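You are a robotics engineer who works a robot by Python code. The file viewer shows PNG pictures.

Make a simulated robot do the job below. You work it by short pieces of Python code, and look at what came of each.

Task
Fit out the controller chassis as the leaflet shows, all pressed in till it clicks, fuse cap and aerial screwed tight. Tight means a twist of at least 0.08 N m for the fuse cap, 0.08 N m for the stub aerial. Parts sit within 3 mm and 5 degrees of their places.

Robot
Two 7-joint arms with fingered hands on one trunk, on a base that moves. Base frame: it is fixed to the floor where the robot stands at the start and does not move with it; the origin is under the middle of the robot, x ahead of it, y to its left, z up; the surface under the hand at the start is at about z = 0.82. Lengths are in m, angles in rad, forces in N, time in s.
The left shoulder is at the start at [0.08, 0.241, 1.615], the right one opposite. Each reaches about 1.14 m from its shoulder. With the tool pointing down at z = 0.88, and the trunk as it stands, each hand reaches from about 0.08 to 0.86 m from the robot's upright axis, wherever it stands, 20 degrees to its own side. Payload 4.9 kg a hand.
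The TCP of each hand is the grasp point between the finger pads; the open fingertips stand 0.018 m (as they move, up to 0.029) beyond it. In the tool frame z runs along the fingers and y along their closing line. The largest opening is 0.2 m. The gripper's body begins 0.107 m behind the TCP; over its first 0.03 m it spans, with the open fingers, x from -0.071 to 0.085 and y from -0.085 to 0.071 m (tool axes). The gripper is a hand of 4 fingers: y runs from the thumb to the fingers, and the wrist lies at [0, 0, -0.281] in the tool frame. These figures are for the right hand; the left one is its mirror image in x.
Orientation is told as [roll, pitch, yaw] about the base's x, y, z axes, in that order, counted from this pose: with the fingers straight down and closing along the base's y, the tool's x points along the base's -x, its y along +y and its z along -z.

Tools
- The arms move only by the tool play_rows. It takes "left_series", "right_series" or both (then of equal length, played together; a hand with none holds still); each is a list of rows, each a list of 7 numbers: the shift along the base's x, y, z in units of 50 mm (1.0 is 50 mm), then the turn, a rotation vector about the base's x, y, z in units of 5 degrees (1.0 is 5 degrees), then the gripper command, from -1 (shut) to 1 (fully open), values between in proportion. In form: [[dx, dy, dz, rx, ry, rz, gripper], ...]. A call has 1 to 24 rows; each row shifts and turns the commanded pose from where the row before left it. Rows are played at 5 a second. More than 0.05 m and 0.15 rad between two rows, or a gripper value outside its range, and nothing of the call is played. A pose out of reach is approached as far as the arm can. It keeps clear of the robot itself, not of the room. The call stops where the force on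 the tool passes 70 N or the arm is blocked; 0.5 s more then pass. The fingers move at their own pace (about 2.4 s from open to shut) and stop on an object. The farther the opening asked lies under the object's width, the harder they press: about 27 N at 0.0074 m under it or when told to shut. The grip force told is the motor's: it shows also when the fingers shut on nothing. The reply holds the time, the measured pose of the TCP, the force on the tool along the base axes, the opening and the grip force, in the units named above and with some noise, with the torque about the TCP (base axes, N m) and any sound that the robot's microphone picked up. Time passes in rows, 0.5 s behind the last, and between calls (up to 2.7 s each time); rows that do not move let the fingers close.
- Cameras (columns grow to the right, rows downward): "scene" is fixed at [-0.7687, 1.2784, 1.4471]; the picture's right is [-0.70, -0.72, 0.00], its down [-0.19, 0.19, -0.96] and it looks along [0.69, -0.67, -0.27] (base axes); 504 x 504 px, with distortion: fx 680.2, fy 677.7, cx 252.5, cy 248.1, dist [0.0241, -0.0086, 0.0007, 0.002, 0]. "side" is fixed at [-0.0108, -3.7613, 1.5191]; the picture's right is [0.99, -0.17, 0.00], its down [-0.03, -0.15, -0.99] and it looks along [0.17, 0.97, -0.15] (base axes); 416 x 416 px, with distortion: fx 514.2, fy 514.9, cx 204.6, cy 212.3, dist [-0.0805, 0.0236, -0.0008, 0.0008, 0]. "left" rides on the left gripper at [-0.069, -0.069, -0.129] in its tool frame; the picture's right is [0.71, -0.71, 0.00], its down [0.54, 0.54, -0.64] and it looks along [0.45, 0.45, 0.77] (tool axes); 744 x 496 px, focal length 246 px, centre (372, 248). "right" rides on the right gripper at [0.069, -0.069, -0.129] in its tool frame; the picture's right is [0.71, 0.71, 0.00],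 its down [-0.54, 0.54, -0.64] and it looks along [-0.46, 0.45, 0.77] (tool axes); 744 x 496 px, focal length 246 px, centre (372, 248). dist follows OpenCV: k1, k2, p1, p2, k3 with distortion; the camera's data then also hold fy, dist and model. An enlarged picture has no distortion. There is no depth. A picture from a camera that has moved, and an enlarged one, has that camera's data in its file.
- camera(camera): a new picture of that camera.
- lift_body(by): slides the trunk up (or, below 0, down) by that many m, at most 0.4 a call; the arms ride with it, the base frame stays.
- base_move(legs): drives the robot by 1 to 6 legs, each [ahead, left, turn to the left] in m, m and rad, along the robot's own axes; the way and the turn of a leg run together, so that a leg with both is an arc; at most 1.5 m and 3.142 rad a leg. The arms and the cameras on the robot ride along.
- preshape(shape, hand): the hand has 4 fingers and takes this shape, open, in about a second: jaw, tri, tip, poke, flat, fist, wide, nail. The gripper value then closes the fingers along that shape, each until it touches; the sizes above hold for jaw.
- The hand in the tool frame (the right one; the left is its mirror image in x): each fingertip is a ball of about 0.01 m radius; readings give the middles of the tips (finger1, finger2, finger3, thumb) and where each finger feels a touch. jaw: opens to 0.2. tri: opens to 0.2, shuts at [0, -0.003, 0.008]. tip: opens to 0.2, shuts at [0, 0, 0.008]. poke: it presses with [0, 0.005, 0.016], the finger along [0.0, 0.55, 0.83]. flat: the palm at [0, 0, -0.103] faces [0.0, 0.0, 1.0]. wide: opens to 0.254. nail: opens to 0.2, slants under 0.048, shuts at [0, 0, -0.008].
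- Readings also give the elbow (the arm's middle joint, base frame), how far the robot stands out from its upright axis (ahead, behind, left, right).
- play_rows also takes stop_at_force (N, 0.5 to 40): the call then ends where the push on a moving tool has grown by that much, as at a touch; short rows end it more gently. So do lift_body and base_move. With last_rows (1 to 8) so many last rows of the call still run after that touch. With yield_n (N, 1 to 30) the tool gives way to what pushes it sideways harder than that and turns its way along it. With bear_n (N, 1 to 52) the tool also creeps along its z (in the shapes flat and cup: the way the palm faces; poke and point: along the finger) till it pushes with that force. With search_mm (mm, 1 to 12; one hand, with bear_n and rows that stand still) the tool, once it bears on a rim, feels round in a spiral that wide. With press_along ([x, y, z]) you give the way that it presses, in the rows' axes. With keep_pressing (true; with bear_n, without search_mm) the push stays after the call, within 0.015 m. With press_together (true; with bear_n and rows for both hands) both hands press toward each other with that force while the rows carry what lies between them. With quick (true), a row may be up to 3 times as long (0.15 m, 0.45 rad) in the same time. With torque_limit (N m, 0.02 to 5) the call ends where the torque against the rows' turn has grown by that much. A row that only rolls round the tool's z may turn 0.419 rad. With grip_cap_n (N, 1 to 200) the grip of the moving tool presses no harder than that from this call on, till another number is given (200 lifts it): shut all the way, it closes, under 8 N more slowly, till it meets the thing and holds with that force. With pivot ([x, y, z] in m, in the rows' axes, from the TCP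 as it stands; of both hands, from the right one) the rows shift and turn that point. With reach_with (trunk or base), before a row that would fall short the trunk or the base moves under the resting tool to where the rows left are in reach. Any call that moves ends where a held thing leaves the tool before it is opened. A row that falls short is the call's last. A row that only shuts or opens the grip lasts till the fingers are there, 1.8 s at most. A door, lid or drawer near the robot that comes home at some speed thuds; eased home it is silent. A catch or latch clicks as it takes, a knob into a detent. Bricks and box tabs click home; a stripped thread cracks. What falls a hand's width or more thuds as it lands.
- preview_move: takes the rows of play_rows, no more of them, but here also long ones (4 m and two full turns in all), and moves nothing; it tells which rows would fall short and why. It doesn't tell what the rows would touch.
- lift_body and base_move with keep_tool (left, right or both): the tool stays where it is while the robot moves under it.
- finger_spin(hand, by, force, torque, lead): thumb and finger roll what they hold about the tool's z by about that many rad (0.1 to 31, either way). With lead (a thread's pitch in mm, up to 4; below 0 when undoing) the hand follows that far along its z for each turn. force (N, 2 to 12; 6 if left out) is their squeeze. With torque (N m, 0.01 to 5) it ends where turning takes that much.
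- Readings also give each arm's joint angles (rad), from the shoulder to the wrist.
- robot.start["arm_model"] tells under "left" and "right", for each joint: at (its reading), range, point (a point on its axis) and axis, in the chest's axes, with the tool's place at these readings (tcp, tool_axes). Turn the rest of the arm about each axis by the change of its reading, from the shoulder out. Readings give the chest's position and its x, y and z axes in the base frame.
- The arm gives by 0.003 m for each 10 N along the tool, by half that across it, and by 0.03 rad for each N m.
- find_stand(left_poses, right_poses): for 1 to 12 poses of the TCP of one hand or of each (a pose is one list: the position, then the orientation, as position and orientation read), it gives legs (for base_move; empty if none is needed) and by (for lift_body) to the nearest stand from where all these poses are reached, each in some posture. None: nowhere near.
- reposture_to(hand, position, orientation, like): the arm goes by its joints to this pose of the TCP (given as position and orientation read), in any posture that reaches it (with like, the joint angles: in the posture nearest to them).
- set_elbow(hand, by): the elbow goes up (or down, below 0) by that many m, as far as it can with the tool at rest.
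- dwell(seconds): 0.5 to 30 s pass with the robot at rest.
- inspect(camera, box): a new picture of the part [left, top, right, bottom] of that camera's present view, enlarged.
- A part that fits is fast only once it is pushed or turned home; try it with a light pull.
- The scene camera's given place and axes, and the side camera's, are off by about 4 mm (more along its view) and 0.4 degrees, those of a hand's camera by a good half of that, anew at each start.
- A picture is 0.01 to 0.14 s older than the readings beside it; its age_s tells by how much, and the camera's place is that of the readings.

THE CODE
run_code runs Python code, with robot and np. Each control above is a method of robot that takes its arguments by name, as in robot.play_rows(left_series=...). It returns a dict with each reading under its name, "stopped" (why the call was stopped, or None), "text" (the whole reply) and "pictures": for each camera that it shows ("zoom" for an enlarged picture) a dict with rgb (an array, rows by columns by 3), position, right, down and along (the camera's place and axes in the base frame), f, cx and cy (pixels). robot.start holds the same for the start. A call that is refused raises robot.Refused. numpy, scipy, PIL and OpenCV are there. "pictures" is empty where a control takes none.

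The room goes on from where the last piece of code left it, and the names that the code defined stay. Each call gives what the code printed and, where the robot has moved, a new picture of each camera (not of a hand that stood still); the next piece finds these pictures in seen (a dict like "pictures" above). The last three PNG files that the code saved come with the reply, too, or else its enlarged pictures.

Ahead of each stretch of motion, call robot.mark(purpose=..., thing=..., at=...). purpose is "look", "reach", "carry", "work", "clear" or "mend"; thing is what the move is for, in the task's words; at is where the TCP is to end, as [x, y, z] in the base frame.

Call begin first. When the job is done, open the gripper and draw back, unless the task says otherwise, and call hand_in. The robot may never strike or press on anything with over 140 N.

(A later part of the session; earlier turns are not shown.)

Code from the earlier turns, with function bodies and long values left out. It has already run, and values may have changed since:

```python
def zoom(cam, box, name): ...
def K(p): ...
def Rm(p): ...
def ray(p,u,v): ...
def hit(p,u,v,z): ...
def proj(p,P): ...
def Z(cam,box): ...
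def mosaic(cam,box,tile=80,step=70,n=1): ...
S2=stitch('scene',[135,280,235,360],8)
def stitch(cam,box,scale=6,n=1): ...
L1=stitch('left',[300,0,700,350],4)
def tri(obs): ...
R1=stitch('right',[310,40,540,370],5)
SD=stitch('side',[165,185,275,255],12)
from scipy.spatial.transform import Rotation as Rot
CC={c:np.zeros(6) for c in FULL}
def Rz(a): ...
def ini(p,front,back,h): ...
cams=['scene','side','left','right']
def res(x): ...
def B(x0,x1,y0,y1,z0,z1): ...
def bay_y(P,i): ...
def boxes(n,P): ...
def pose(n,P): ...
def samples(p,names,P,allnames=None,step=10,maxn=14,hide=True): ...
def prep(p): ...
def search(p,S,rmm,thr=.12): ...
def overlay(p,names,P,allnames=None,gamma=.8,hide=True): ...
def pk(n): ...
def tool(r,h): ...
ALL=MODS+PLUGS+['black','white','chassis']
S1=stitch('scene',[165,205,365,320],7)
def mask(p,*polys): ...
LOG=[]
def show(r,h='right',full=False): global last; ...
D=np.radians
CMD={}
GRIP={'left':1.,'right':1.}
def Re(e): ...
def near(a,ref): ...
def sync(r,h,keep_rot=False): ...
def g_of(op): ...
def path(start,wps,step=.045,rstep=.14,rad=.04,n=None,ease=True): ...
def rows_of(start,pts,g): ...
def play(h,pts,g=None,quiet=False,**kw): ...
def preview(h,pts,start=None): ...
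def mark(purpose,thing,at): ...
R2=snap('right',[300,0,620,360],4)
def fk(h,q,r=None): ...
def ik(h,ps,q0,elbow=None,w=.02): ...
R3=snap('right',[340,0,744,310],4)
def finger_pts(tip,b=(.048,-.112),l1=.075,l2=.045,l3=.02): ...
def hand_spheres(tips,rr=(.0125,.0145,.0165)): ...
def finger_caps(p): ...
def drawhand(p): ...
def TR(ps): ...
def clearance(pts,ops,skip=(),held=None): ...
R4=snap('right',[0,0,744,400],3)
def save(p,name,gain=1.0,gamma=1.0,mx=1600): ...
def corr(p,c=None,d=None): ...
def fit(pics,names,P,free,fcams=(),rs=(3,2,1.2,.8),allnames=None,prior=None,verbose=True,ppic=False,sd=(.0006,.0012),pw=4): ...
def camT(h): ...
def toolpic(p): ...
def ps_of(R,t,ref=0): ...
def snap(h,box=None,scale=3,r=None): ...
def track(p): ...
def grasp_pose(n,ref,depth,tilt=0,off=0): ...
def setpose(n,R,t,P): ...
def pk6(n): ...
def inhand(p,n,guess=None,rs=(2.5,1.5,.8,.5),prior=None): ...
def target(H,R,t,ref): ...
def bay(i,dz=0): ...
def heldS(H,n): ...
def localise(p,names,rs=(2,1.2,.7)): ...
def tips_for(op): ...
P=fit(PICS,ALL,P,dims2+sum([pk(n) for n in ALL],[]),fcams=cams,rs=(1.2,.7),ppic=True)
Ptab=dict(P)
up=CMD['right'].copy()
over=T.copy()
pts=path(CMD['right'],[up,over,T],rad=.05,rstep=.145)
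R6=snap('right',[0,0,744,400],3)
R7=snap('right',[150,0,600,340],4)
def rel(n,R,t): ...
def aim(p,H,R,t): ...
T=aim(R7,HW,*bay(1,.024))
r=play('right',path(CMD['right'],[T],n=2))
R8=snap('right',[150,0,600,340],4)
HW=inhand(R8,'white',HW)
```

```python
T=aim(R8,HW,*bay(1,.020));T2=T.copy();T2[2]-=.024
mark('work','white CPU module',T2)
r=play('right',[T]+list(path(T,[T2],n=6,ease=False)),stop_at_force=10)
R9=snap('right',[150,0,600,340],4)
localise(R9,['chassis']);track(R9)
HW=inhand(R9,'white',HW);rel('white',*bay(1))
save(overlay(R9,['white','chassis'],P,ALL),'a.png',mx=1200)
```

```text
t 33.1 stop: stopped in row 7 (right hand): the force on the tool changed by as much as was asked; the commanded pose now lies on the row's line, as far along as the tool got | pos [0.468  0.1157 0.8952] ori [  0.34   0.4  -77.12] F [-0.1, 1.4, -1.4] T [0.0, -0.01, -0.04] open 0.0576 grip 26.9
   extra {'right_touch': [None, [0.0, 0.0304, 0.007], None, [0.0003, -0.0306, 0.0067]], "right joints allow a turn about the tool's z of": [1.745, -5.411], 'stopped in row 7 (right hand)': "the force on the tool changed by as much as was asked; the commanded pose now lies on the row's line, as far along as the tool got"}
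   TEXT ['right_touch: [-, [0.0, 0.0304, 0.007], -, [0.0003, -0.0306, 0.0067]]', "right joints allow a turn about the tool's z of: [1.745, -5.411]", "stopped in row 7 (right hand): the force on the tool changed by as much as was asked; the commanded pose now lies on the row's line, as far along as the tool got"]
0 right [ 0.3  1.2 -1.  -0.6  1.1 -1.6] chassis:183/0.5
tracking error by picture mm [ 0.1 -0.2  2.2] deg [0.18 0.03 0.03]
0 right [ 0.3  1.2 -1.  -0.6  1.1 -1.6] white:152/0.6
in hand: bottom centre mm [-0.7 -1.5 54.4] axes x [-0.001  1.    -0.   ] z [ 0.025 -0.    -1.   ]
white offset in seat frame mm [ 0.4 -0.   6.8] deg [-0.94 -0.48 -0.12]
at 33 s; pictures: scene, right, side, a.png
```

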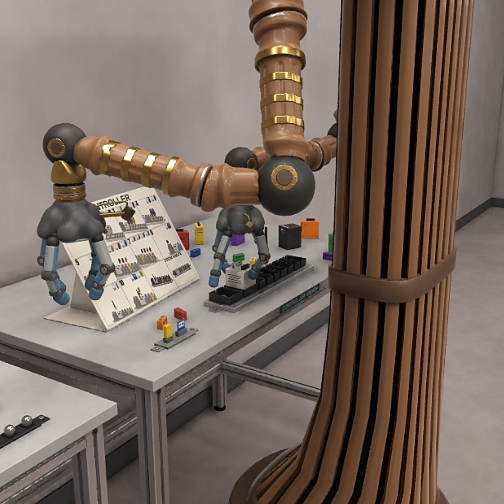

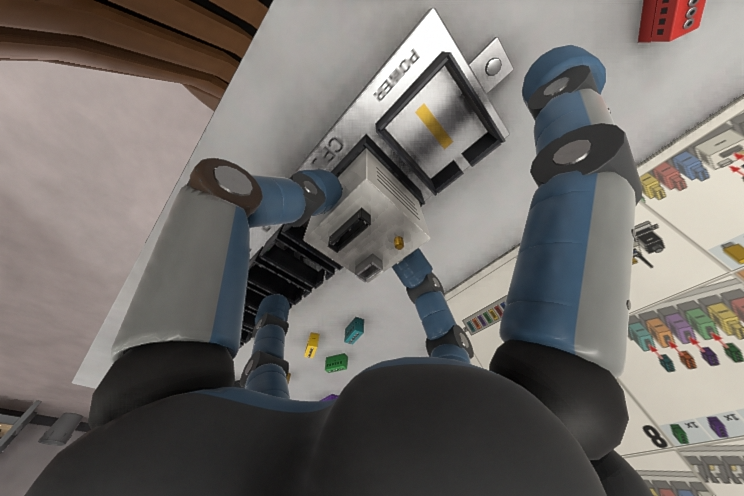

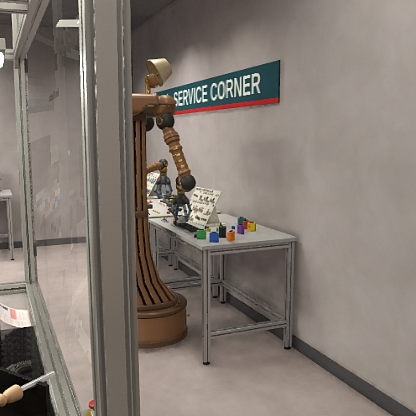

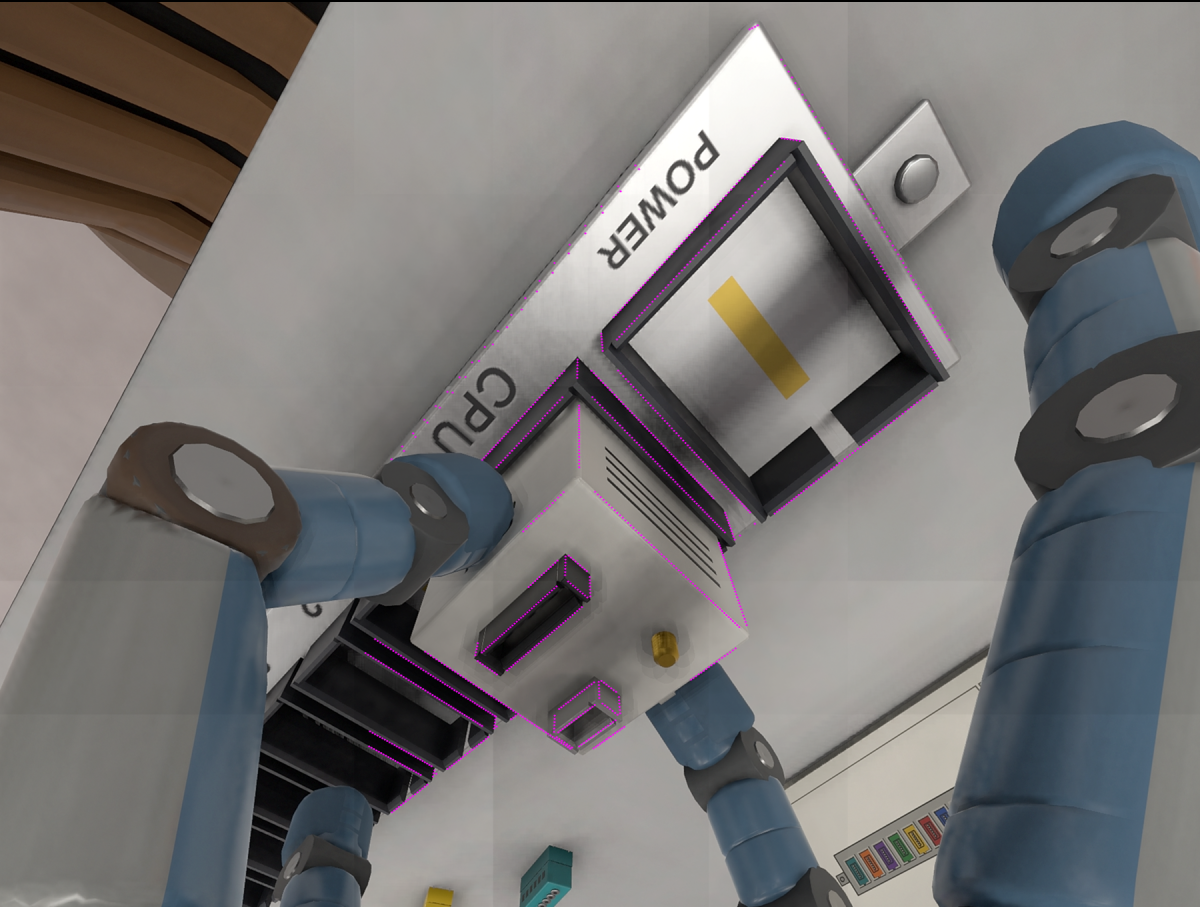

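```python
def brief(r,h):
    o=np.degrees(r[h+'_orientation'])
    print('t',r['time_s'],'| pos',np.array(r[h+'_position']),'ori',o.round(2),'F',r[h+'_contact_force'],'meanF',r.get(h+'_mean force'),'T',r[h+'_torque'],'open',r[h+'_opening'],'grip',r[h+'_finger_force'])
    for l in r['text'].split('\n'):
        k=l.split(':')[0]
        if k not in robot.start and 'mean force' not in k and 'joints allow' not in k: print('    >',l)
def show(r,h='right',full=False):
    global last
    LOG.append({k:v for k,v in r.items() if k!='pictures'});last=r
    if full: print(r['text'])
    else: brief(r,h)
def play(h,pts,g=None,**kw):
    if g is None: g=GRIP[h]
    rows=rows_of(CMD[h],pts,g)
    for i in range(0,len(rows),24):
        r=robot.play_rows(**{h+'_series':rows[i:i+24]},**kw)
        CMD[h]=np.array(pts[min(i+24,len(rows))-1]);GRIP[h]=rows[min(i+24,len(rows))-1][6]
        if r['stopped']: break
    show(r,h)
    if r['stopped'] or 'bear_n' in kw: CMD[h][2]=r[h+'_position'][2]
    print('    err mm',((np.array(r[h+'_position'])-CMD[h][:3])*1000).round(1),'j',r[h+'_joint angles'],'side',r[h+'_fingertips'][0],r[h+'_fingertips'][2])
    return r
mark('work','white CPU module',CMD['right'][:3]-[0,0,.006])
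r=play('right',[CMD['right'].copy()]*6,bear_n=25)
R10=snap('right',[150,0,600,340],4)
localise(R10,['chassis']);track(R10)
HW=inhand(R10,'white',HW);rel('white',*bay(1))
save(overlay(R10,['white','chassis'],P,ALL),'a.png',mx=1200)
```

```text
t 34.5 | pos [0.4667 0.1151 0.8898] ori [  0.34   0.52 -77.12] F [0.2, -0.6, 16.6] meanF [-0.49, 0.01, 13.47] T [-0.03, 0.09, 0.01] open 0.0592 grip 27.2
    > right_touch: [-, [-0.0005, 0.0315, 0.0073], -, [-0.0003, -0.0308, 0.0069]]
    > heard: snap
    err mm [-1.3 -0.6  0. ] j [1.021, 0.456, -2.337, 1.92, 0.318, -1.578, 1.372] side [0.1149, 0.0002, 0.006] [-0.1157, 0.0003, 0.0058]
0 right [ 0.5  1.4 -0.4 -1.1  0.5 -0.7] chassis:210/0.5
tracking error by picture mm [-0.  -0.8  0.4] deg [0.13 0.11 0.06]
0 right [ 0.5  1.4 -0.4 -1.1  0.5 -0.7] white:149/0.8
in hand: bottom centre mm [-0.3 -1.4 52.7] axes x [ 0.     1.    -0.013] z [ 0.015 -0.013 -1.   ]
white offset in seat frame mm [ 0.1 -0.   1.4] deg [-0.27 -1.14 -0.06]
at 35 s; pictures: scene, right, side, a.png
```

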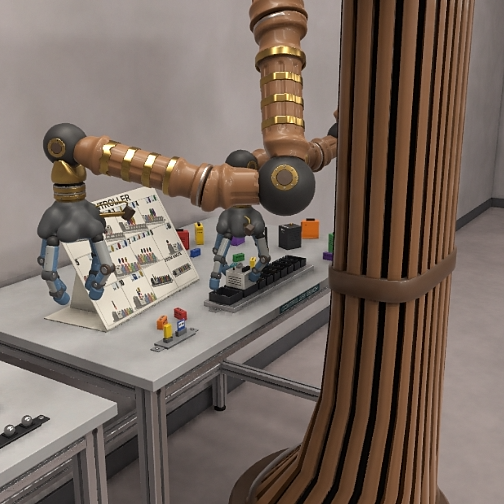

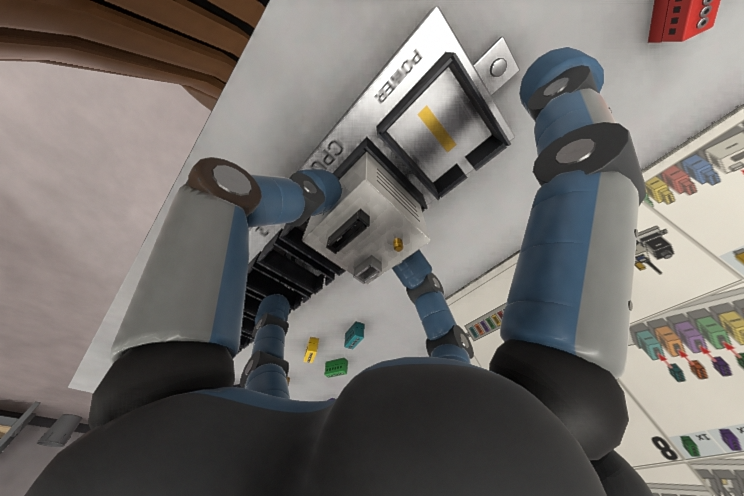

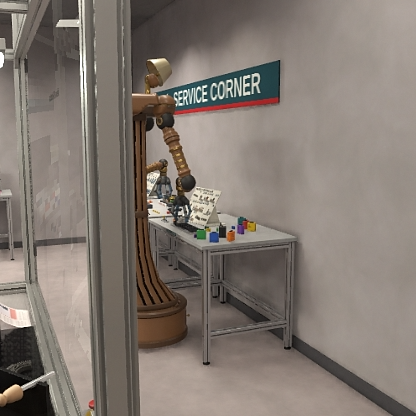

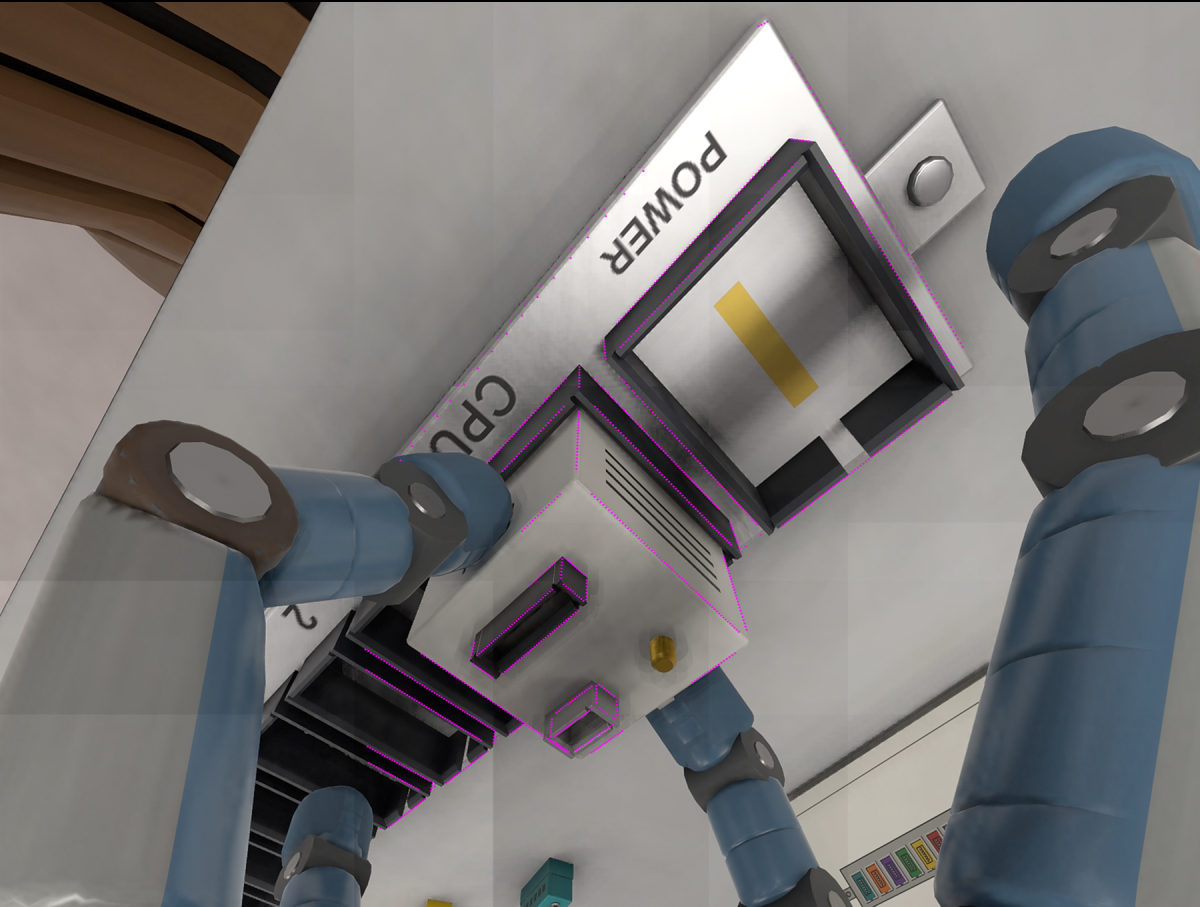

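```python
c=CMD['right'].copy()
mark('work','white CPU module (light pull)',c[:3]+[0,0,.003])
r=play('right',[c+np.array([0,0,z,0,0,0]) for z in (.001,.002,.003,.003,.003)],grip_cap_n=12)
```

```text
t 35.6 | pos [0.4674 0.117  0.8896] ori [  0.34   0.52 -77.12] F [-0.4, 0.1, 8.9] meanF [-0.42, 0.34, 8.08] T [-0.03, 0.05, 0.04] open 0.0588 grip 12.3
    > right_touch: [-, [0.0002, 0.0308, 0.0073], -, [0.0003, -0.0308, 0.0078]]
    err mm [-0.6  1.3 -3.2] j [1.021, 0.457, -2.337, 1.923, 0.319, -1.581, 1.374] side [0.1149, 0.0002, 0.006] [-0.1157, 0.0003, 0.0058]
at 36 s; pictures: scene, side
```

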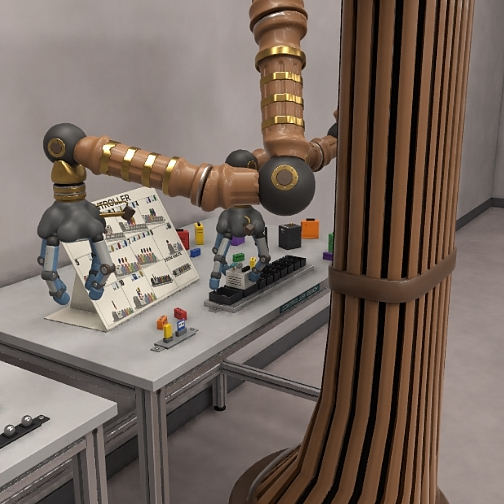

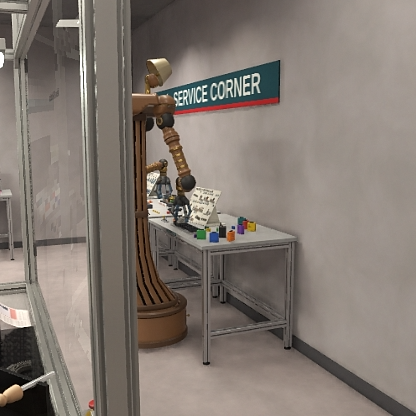

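```python
CMD['right'][2]=r['right_position'][2]-8.1*.00033
c=CMD['right'].copy()
r=play('right',[c+np.array([0,0,z,0,0,0]) for z in (.0025,.005,.005,.005)])
print(r['right_fingertips'])
```

```text
t 36.5 | pos [0.4668 0.1152 0.8908] ori [  0.46   0.4  -77.12] F [1.3, 0.6, -1.7] meanF [0.38, 0.58, -2.31] T [0.0, -0.05, -0.04] open 0.0577 grip 12.4
    > right_touch: [-, [-0.0005, 0.0307, 0.0085], -, [0.0004, -0.03, 0.0082]]
    err mm [-1.2 -0.5 -1.1] j [1.019, 0.459, -2.339, 1.929, 0.316, -1.585, 1.377] side [0.1149, 0.0002, 0.006] [-0.1157, 0.0003, 0.0058]
[[0.1149, 0.0002, 0.006], [-0.0006, 0.0379, 0.0067], [-0.1157, 0.0003, 0.0058], [-0.0001, -0.0373, 0.0085]]
at 37 s; pictures: scene, side
```

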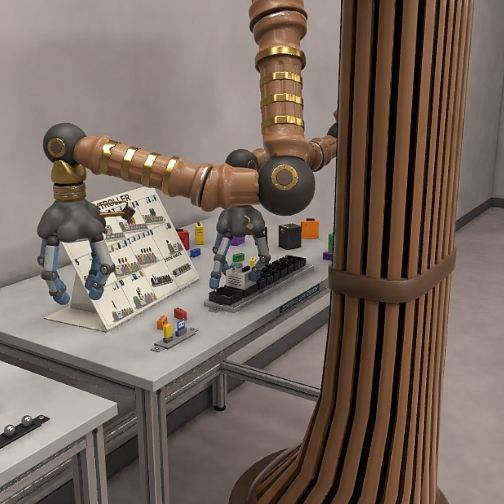

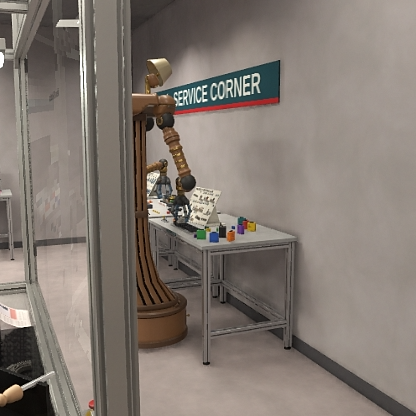

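```python
c=CMD['right'].copy()
r=play('right',[c+np.array([0,0,.0022,0,0,0])]*3)
```

```text
t 37.2 | pos [0.467  0.1162 0.8919] ori [  0.46   0.4  -77.12] F [-0.1, 0.3, -6.8] meanF [0.03, 0.18, -6.54] T [0.02, -0.04, 0.04] open 0.0573 grip 12.0
    > right_touch: [-, [0.0007, 0.0305, 0.0076], -, [0.0004, -0.0312, 0.0082]]
    err mm [-1.   0.5 -2.2] j [1.018, 0.457, -2.337, 1.929, 0.316, -1.587, 1.377] side [0.1149, 0.0002, 0.006] [-0.1157, 0.0003, 0.0058]
at 37 s; pictures: scene, side
```

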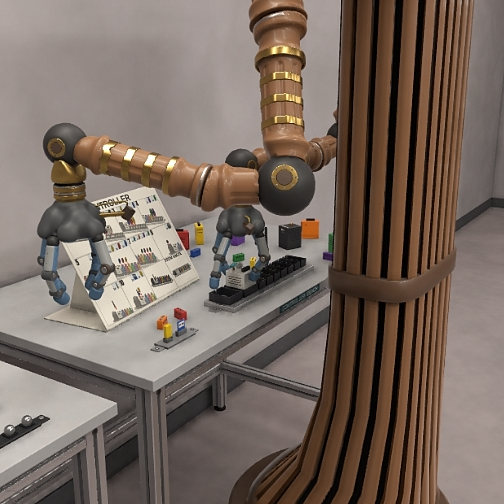

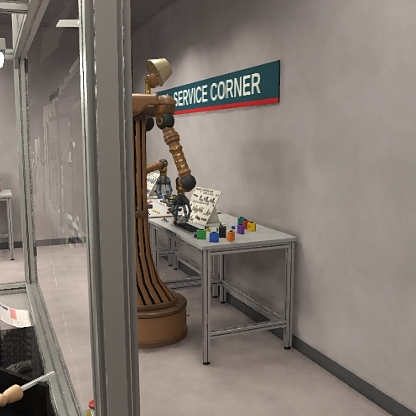

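```python
def seat(n,i):
    for s in('.r','.p','.a','.x'): P[n+s]=0.
    P[n+'.y']=bay_y(P,i);P[n+'.z']=P['cH'];P[n+'.on']='chassis'
seat('white',1)
def route(h,T,zc,rad=.05,yaw_in=.12,yaw_out=.08,**kw):
    a=CMD[h].copy();up=a.copy();over=np.array(T,float)
    up[2]=max(zc,a[2]);over[2]=max(zc,T[2]);dy=T[5]-a[5]
    up[5]+=np.sign(dy)*min(yaw_in,abs(dy)*.15);over[5]-=np.sign(dy)*min(yaw_out,abs(dy)*.1)
    w=[x for x,ok in((up,up[2]-a[2]>.003),(over,over[2]-T[2]>.003)) if ok]+[T]
    return path(a,w,rad=rad,rstep=.145,**kw)
G=grasp_pose('black',D(-191),.014,0,P['rd']/2);pre=G.copy();pre[2]+=.042;print(pre)
c=CMD['right'].copy()
pts=route('right',pre,.965);SQ=False
clearance(pts,.085);preview('right',pts)
SQ=True;clearance([G],.08)
mark('clear','white CPU module',c[:3]+[0,0,.05])
r=play('right',[c-np.array([0,0,.002,0,0,0])]*2,g=g_of(.085),grip_cap_n=200)
mark('reach','black power module',G)
r=play('right',pts)
p=snap('right',[0,0,744,400],3);localise(p,['black','blue','green','orange','purple','ppurple']);track(p)
save(overlay(p,ALL,P),'a.png');Rb=p
```

```text
[ 0.6987 -0.3284  0.9316  0.      0.     -3.3331]
clearance mm: [('white', 13, 0), ('black', 23, 15), ('aerial', 35, 15), ('chassis', 42, 0), ('leafstand', 65, 5)]
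16 rows: every row is in reach
right fingertips at the last pose, as now bent (base frame): [[0.811, -0.351, 0.925], [0.691, -0.366, 0.923], [0.584, -0.307, 0.925], [0.705, -0.292, 0.923]]
clearance mm: [('black', 6, 0), ('aerial', 13, 0), ('table', 47, 0), ('ppurple', 49, 0), ('green', 50, 0)]
t 38.1 | pos [0.467  0.1159 0.8915] ori [  0.34   0.4  -77.12] F [-0.5, 0.0, 0.3] meanF None T [0.0, -0.02, 0.02] open 0.0644 grip 0.1
    err mm [-1.   0.2 -0.6] j [1.019, 0.459, -2.337, 1.929, 0.319, -1.585, 1.375] side [0.1163, -0.0002, 0.006] [-0.1157, 0.0003, 0.0058]
t 42.6 | pos [ 0.6986 -0.3285  0.931 ] ori [  0.11  -0.29 169.14] F [0.2, -0.4, 0.1] meanF None T [-0.04, 0.0, -0.01] open 0.0847 grip 0.0
    err mm [-0.1 -0.1 -0.6] j [1.742, 0.956, -2.157, 1.906, 0.777, -1.333, 2.435] side [0.1461, 0.0001, -0.0125] [-0.1465, 0.0005, -0.0132]
0 right [-0.6  1.3 -0.3 -0.1 -0.3 -1.8] black:99/0.3 blue:38/0.3 green:106/0.5 orange:86/0.3 ppurple:26/0.5
tracking error by picture mm [ 0.8 -0.8 -0.7] deg [ 0.11 -0.21  0.07]
at 43 s; pictures: scene, right, side, a.png
```

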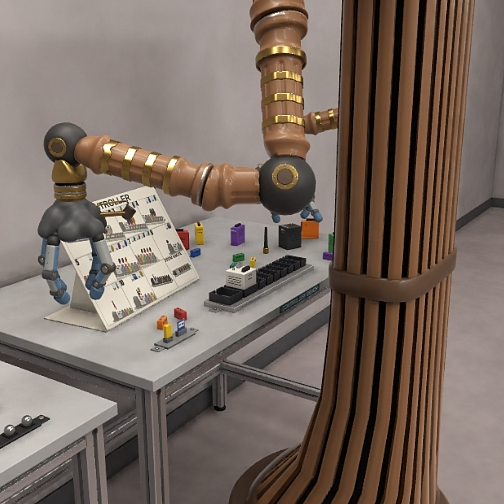

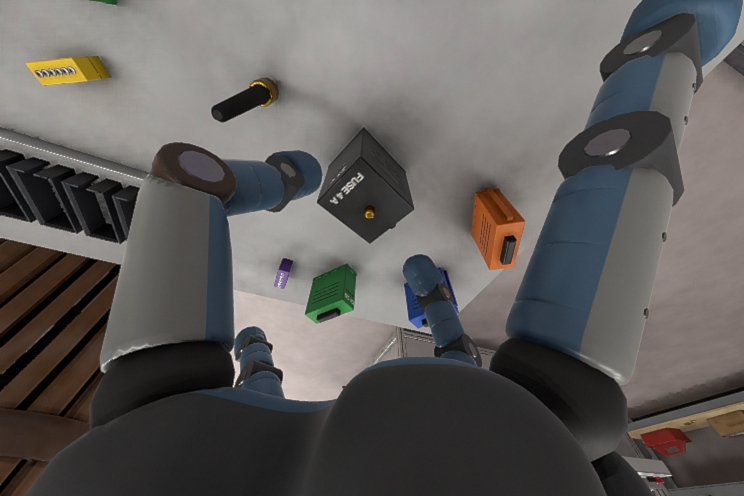

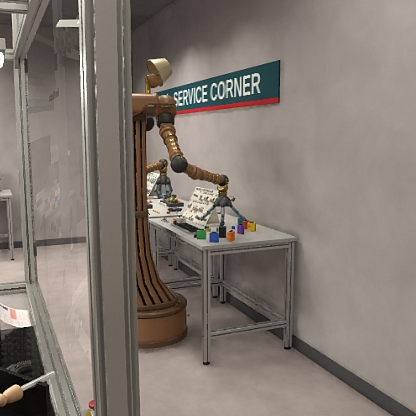

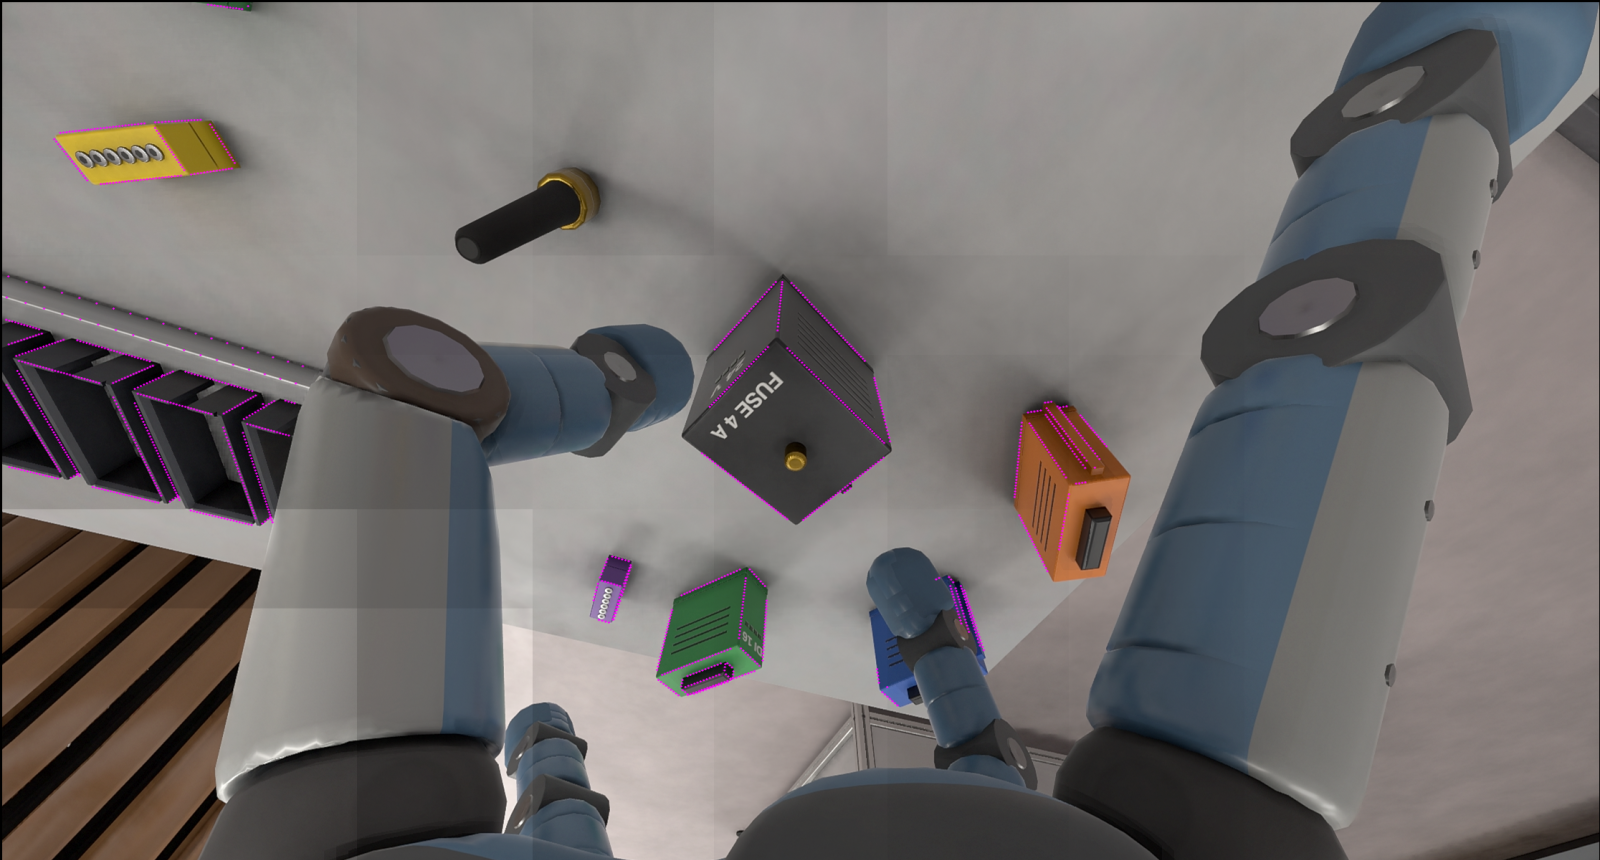

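```python
NW=[n for n in ALL if n!='white']
R6['only']=['chassis','pyellow','pgreen','pteal','pred']
R6['P']={k:v for k,v in Ptab.items() if k.startswith('white')}
PICS=[R1,R2,R3,R4,R6,Rb,L1,S1,S2,SD]
P=fit(PICS,NW,P,['zt','mH','blackH','cH','bH','by1','by2','pitch','pH','hH']+sum([pk(n) for n in NW],[]),fcams=cams,rs=(1,.6),ppic=True,allnames=NW)
print({k:float(round(P[k]*1000,1)) for k in ['zt','mH','blackH','cH','bH','by1','by2','pitch','pH','hH']},CC)
for n in NW: print(n,round(P[n+'.x'],4),round(P[n+'.y'],4),round(np.degrees(P[n+'.a']),1),end=' | ')
P['whiteH']=P['mH'];seat('white',1)
e=track(Rb)
G=grasp_pose('black',CMD['right'][5],.014,0,P['rd']/2)
pts=path(CMD['right'],[G-e],n=3)
mark('reach','black power module',G)
r=play('right',list(pts)+[pts[-1]]*3,g=[g_of(.08),g_of(.076),g_of(.074),g_of(.074),g_of(.055),g_of(.055)])
print(r['right_fingertips'])
```

```text
0 right [0.4 0.2 0.  0.  0.5 0.9] blue:125/0.5 red:104/0.4 yellow:92/0.5 green:125/0.6 purple:131/0.4 orange:121/0.4 teal:61/0.4 pblue:25/0.2 pyellow:41/0.3 pgreen:33/0.3 ppurple:36/0.6 pteal:6/0.7 black:140/0.5 chassis:7/0.8
1 right [-0.2 -0.5  0.1  0.8  0.3 -0.8] blue:109/0.6 red:77/0.4 yellow:71/0.6 green:135/0.3 purple:99/0.4 orange:108/0.4 teal:45/0.3 pblue:13/0.1 pyellow:4/0.2 pgreen:20/0.2 ppurple:58/0.6 black:111/0.3
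2 right [-0.1  0.1  0.2 -0.6 -0.2 -0.2] red:104/0.4 yellow:109/0.7 purple:107/0.4 teal:57/0.3 pblue:32/0.5 pred:45/0.6 porange:32/0.5 chassis:192/0.3
3 right [ 0.1 -0.7  0.1  0.2 -0.3  1.2] red:122/0.4 yellow:204/0.6 green:3/0.4 purple:50/0.5 orange:45/0.6 teal:3/2.7 ppurple:18/0.5 black:60/0.4 chassis:86/0.8
4 right [ 0.1  0.1 -0.1 -0.3  0.1  0. ] pred:28/0.7 pyellow:24/0.5 pgreen:30/0.4 pteal:27/0.2 chassis:213/0.3
5 right [-0.2  0.7 -0.3 -0.4 -0.5 -1.3] blue:40/0.5 green:106/0.5 orange:84/0.4 pyellow:65/1.0 pgreen:6/1.3 ppurple:29/0.7 black:100/0.3 chassis:230/0.2
6 left [ 0.  -0.   0.1 -0.  -0.2  0.2] pred:27/0.3 pyellow:41/1.2 porange:24/0.3 pteal:54/0.6 chassis:581/0.1
7 scene [] blue:64/0.2 red:77/0.6 yellow:71/0.4 green:111/0.3 purple:80/0.3 orange:91/0.5 pblue:32/0.5 pred:32/0.4 pyellow:27/0.3 pgreen:35/0.5 ppurple:39/0.5 porange:3/0.3 pteal:30/0.2 black:87/0.5 chassis:553/0.3
8 scene [] pred:50/0.4 porange:45/0.3
9 side [] blue:95/0.5 red:43/0.5 yellow:79/0.6 green:84/0.9 purple:64/0.6 orange:60/0.6 teal:35/0.7 pblue:21/0.4 pyellow:26/0.4 pgreen:15/0.5 pteal:17/0.7 black:93/0.6
{'zt': 821.9, 'mH': 61.6, 'blackH': 73.5, 'cH': 13.9, 'bH': 35.8, 'by1': -70.0, 'by2': -126.0, 'pitch': 38.0, 'pH': 21.6, 'hH': 7.2} {'scene': array([ 0.0025, -0.0033,  0.0015, -0.0108, -0.0004,  0.0018]), 'side': array([-0.0002,  0.0009, -0.0011,  0.001 , -0.0017,  0.0039]), 'left': array([ 0.0003, -0.0003,  0.0016, -0.0003, -0.0017,  0.0015]), 'right': array([ 0.0023,  0.0003, -0.0003, -0.0016,  0.0002, -0.0019])}
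blue 0.6092 -0.4853 -18.9 | red 0.9367 -0.0504 -132.3 | yellow 0.9548 -0.1496 -33.4 | green 0.5445 -0.3744 154.6 | purple 0.8514 -0.2336 -70.8 | orange 0.7298 -0.464 44.6 | teal 0.9375 0.0831 -28.2 | pblue 0.8426 -0.0407 100.9 | pred 0.4613 0.3232 175.0 | pyellow 0.6404 -0.098 129.0 | pgreen 0.7078 -0.1023 80.9 | ppurple 0.5198 -0.3119 -169.2 | porange 0.4498 0.3867 124.4 | pteal 0.6423 -0.0205 119.3 | black 0.6994 -0.3266 -100.9 | chassis 0.4514 0.1829 12.9 | tracking error by picture mm [ 1.4 -0.8 -1. ] deg [ 0.13 -0.21  0.04]
t 45.0 | pos [ 0.6979 -0.3276  0.8896] ori [ -0.29  -0.06 169.14] F [0.0, 0.3, 0.1] meanF [-0.06, 0.11, 0.11] T [0.02, -0.02, 0.01] open 0.0598 grip 17.7
    > right_touch: [-, [-0.0003, 0.0295, 0.0069], -, [-0.0002, -0.0307, 0.0066]]
    err mm [ 0.3 -0.1 -0.8] j [1.738, 0.92, -2.196, 1.817, 0.747, -1.258, 2.41] side [0.1292, 0.0007, -0.001] [-0.1281, 0.0, 0.0012]
[[0.1292, 0.0007, -0.001], [0.0, 0.037, 0.0065], [-0.1281, 0.0, 0.0012], [-0.0004, -0.0379, 0.0071]]
at 45 s; pictures: scene, right, side
```

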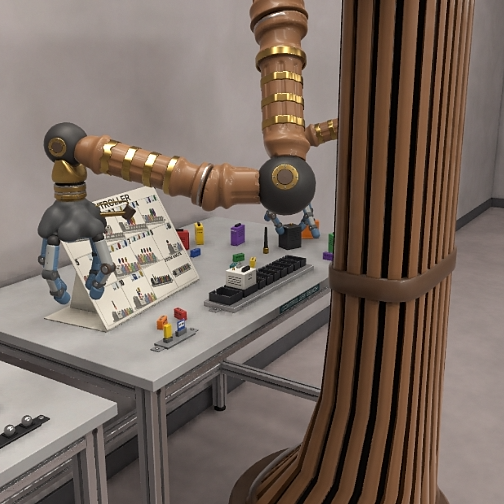

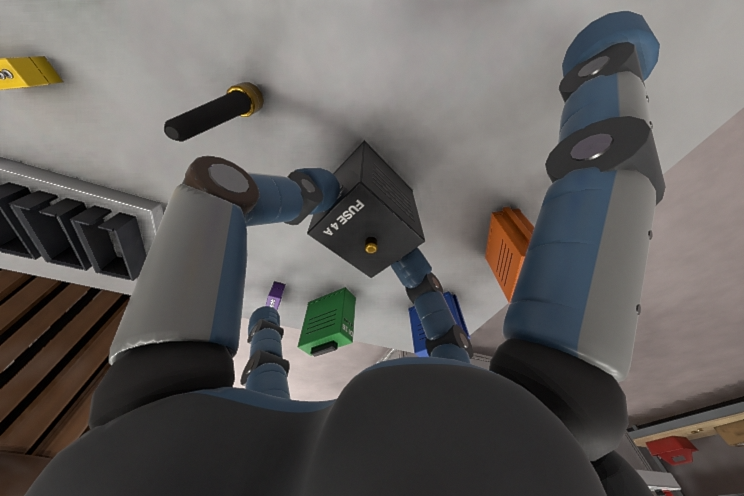

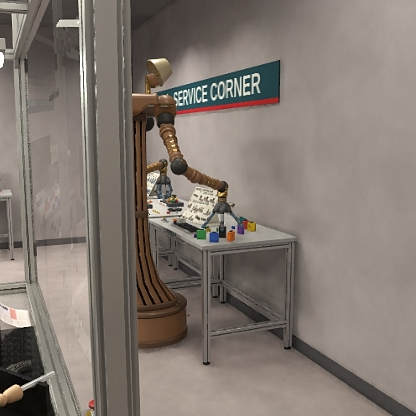

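```python
p=snap('right',[150,0,600,340],4)
HB=inhand(p,'black',rs=(2,1.2,.7,.5))
T=target(HB,*bay(0,.029),D(-77));print(np.degrees(T[3:]))
pts=route('right',T,1.005);SQ=True
clearance(pts,.058,skip=['black'],held=heldS(HB,'black'));preview('right',pts)
```

```text
0 right [] black:91/0.6
in hand: bottom centre mm [-0.3 -1.2 67.2] axes x [ 0.012  1.    -0.023] z [ 0.021 -0.024 -0.999]
[ -1.3484   1.2242 -77.7597]
clearance mm: [('chassis', 7, 16), ('white', 16, 15), ('table', 25, 0), ('aerial', 31, 3), ('green', 57, 0)]
17 rows: every row is in reach
right fingertips at the last pose, as now bent (base frame): [[0.427, 0.307, 0.935], [0.49, 0.189, 0.923], [0.481, 0.056, 0.928], [0.417, 0.173, 0.925]]
at 45 s; pictures: scene, side, 307_zoom.png, 308_zoom.png, 309_zoom.png
```

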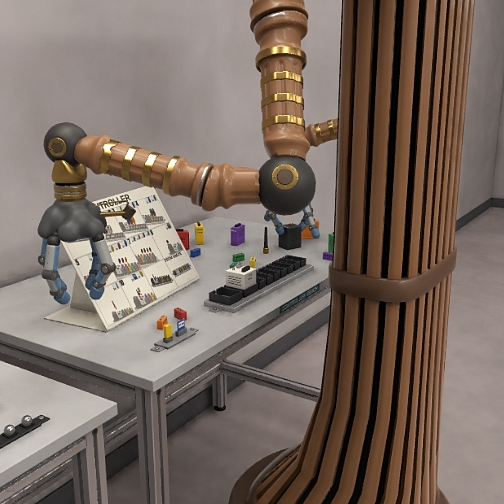

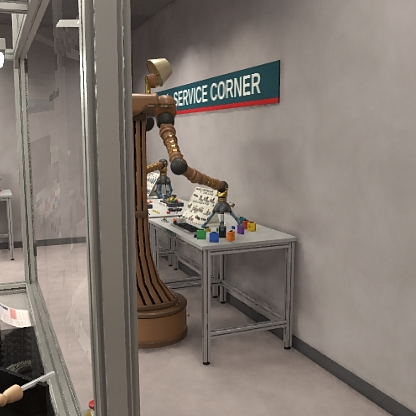

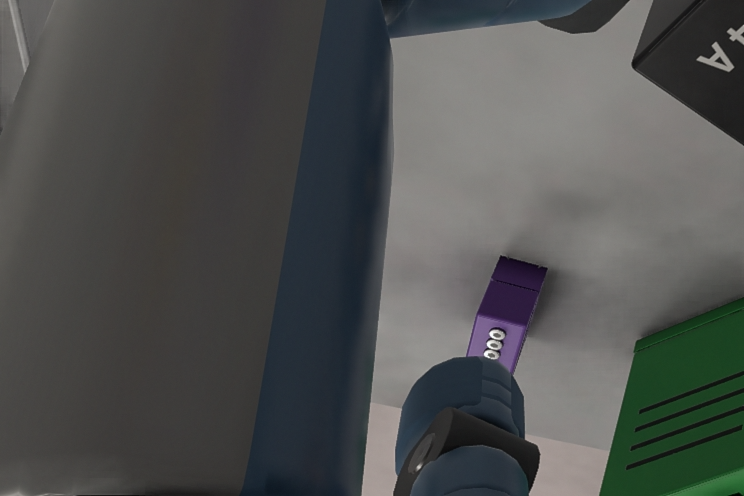

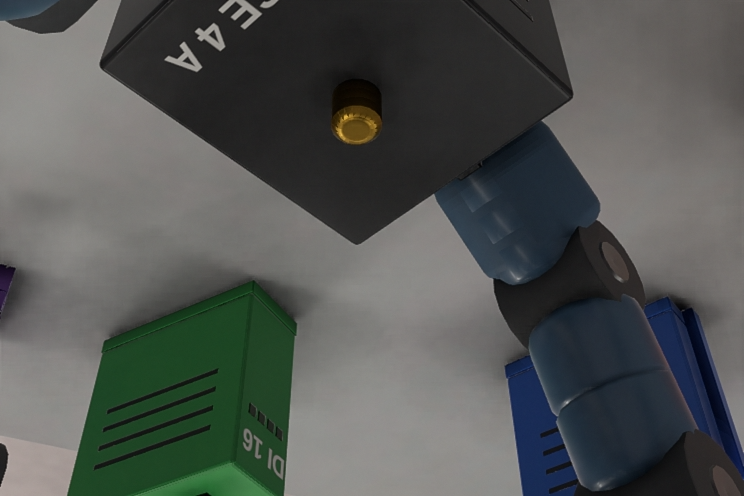

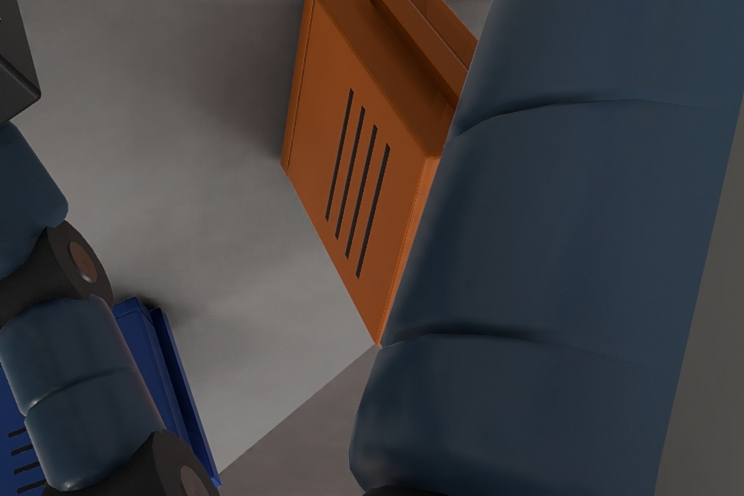

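```python
localise(p,['green','orange','blue','ppurple'])
for s in('.z','.r','.p'): P['black'+s]=0.
P['black.x'],P['black.y'],P['black.a']=.6994,-.3266,D(-100.9)
HB=inhand(p,'black',rs=(2,1.2,.7,.5),prior={'black.r':.001,'black.p':.001,'black.z':.0002})
save(overlay(p,['black'],P,ALL,gamma=.6)[450:1200,500:1300],'b.png')
T=target(HB,*bay(0,.028),D(-77));print(np.degrees(T[3:]))
pts=route('right',T,1.005)
clearance(pts,.058,skip=['black'],held=heldS(HB,'black'))
mark('carry','black power module',T)
r=play('right',pts)
p=snap('right',[150,0,600,340],4)
localise(p,['chassis','white']);track(p)
HB=inhand(p,'black',HB);rel('black',*bay(0))
save(overlay(p,['black','white','chassis'],P,ALL,gamma=.65),'a.png')
```

```text
0 right [-0.1  0.   0.2  0.2 -0.1  0. ] green:70/0.7 blue:23/0.3
0 right [-0.1  0.   0.2  0.2 -0.1  0. ] black:86/0.6
in hand: bottom centre mm [ 0.3 -1.4 67.3] axes x [ 0.022  1.    -0.005] z [ 0.001 -0.005 -1.   ]
[ -0.2979   0.0431 -78.3669]
clearance mm: [('chassis', 6, 17), ('white', 16, 16), ('table', 24, 0), ('aerial', 33, 3), ('green', 56, 0)]
t 49.7 | pos [0.4529 0.1826 0.9312] ori [ -0.4    0.17 -78.5 ] F [0.3, 0.5, -3.7] meanF None T [-0.02, -0.05, -0.01] open 0.0594 grip 16.2
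    > right_touch: [-, [0.0006, 0.0301, 0.0074], -, [0.0002, -0.0311, 0.007]]
    err mm [-0.2 -0.3  0.2] j [0.414, 0.649, -2.037, 1.897, 0.574, -1.564, 1.735] side [0.1159, -0.0007, 0.007] [-0.1189, 0.0, 0.005]
0 right [ 0.5  0.5  1.5  0.6 -0.8 -1.3] chassis:118/0.4 white:95/1.0
tracking error by picture mm [ 0.9 -0.9 -0.2] deg [-0.17  0.08  0.08]
0 right [ 0.5  0.5  1.5  0.6 -0.8 -1.3] black:90/0.7
in hand: bottom centre mm [-1.1 -1.5 67.6] axes x [ 0.011  1.    -0.016] z [ 0.04  -0.016 -0.999]
black offset in seat frame mm [ 0.3 -2.4 27.5] deg [-2.19 -0.45 -0.57]
at 50 s; pictures: scene, right, side, b.png, a.png
```

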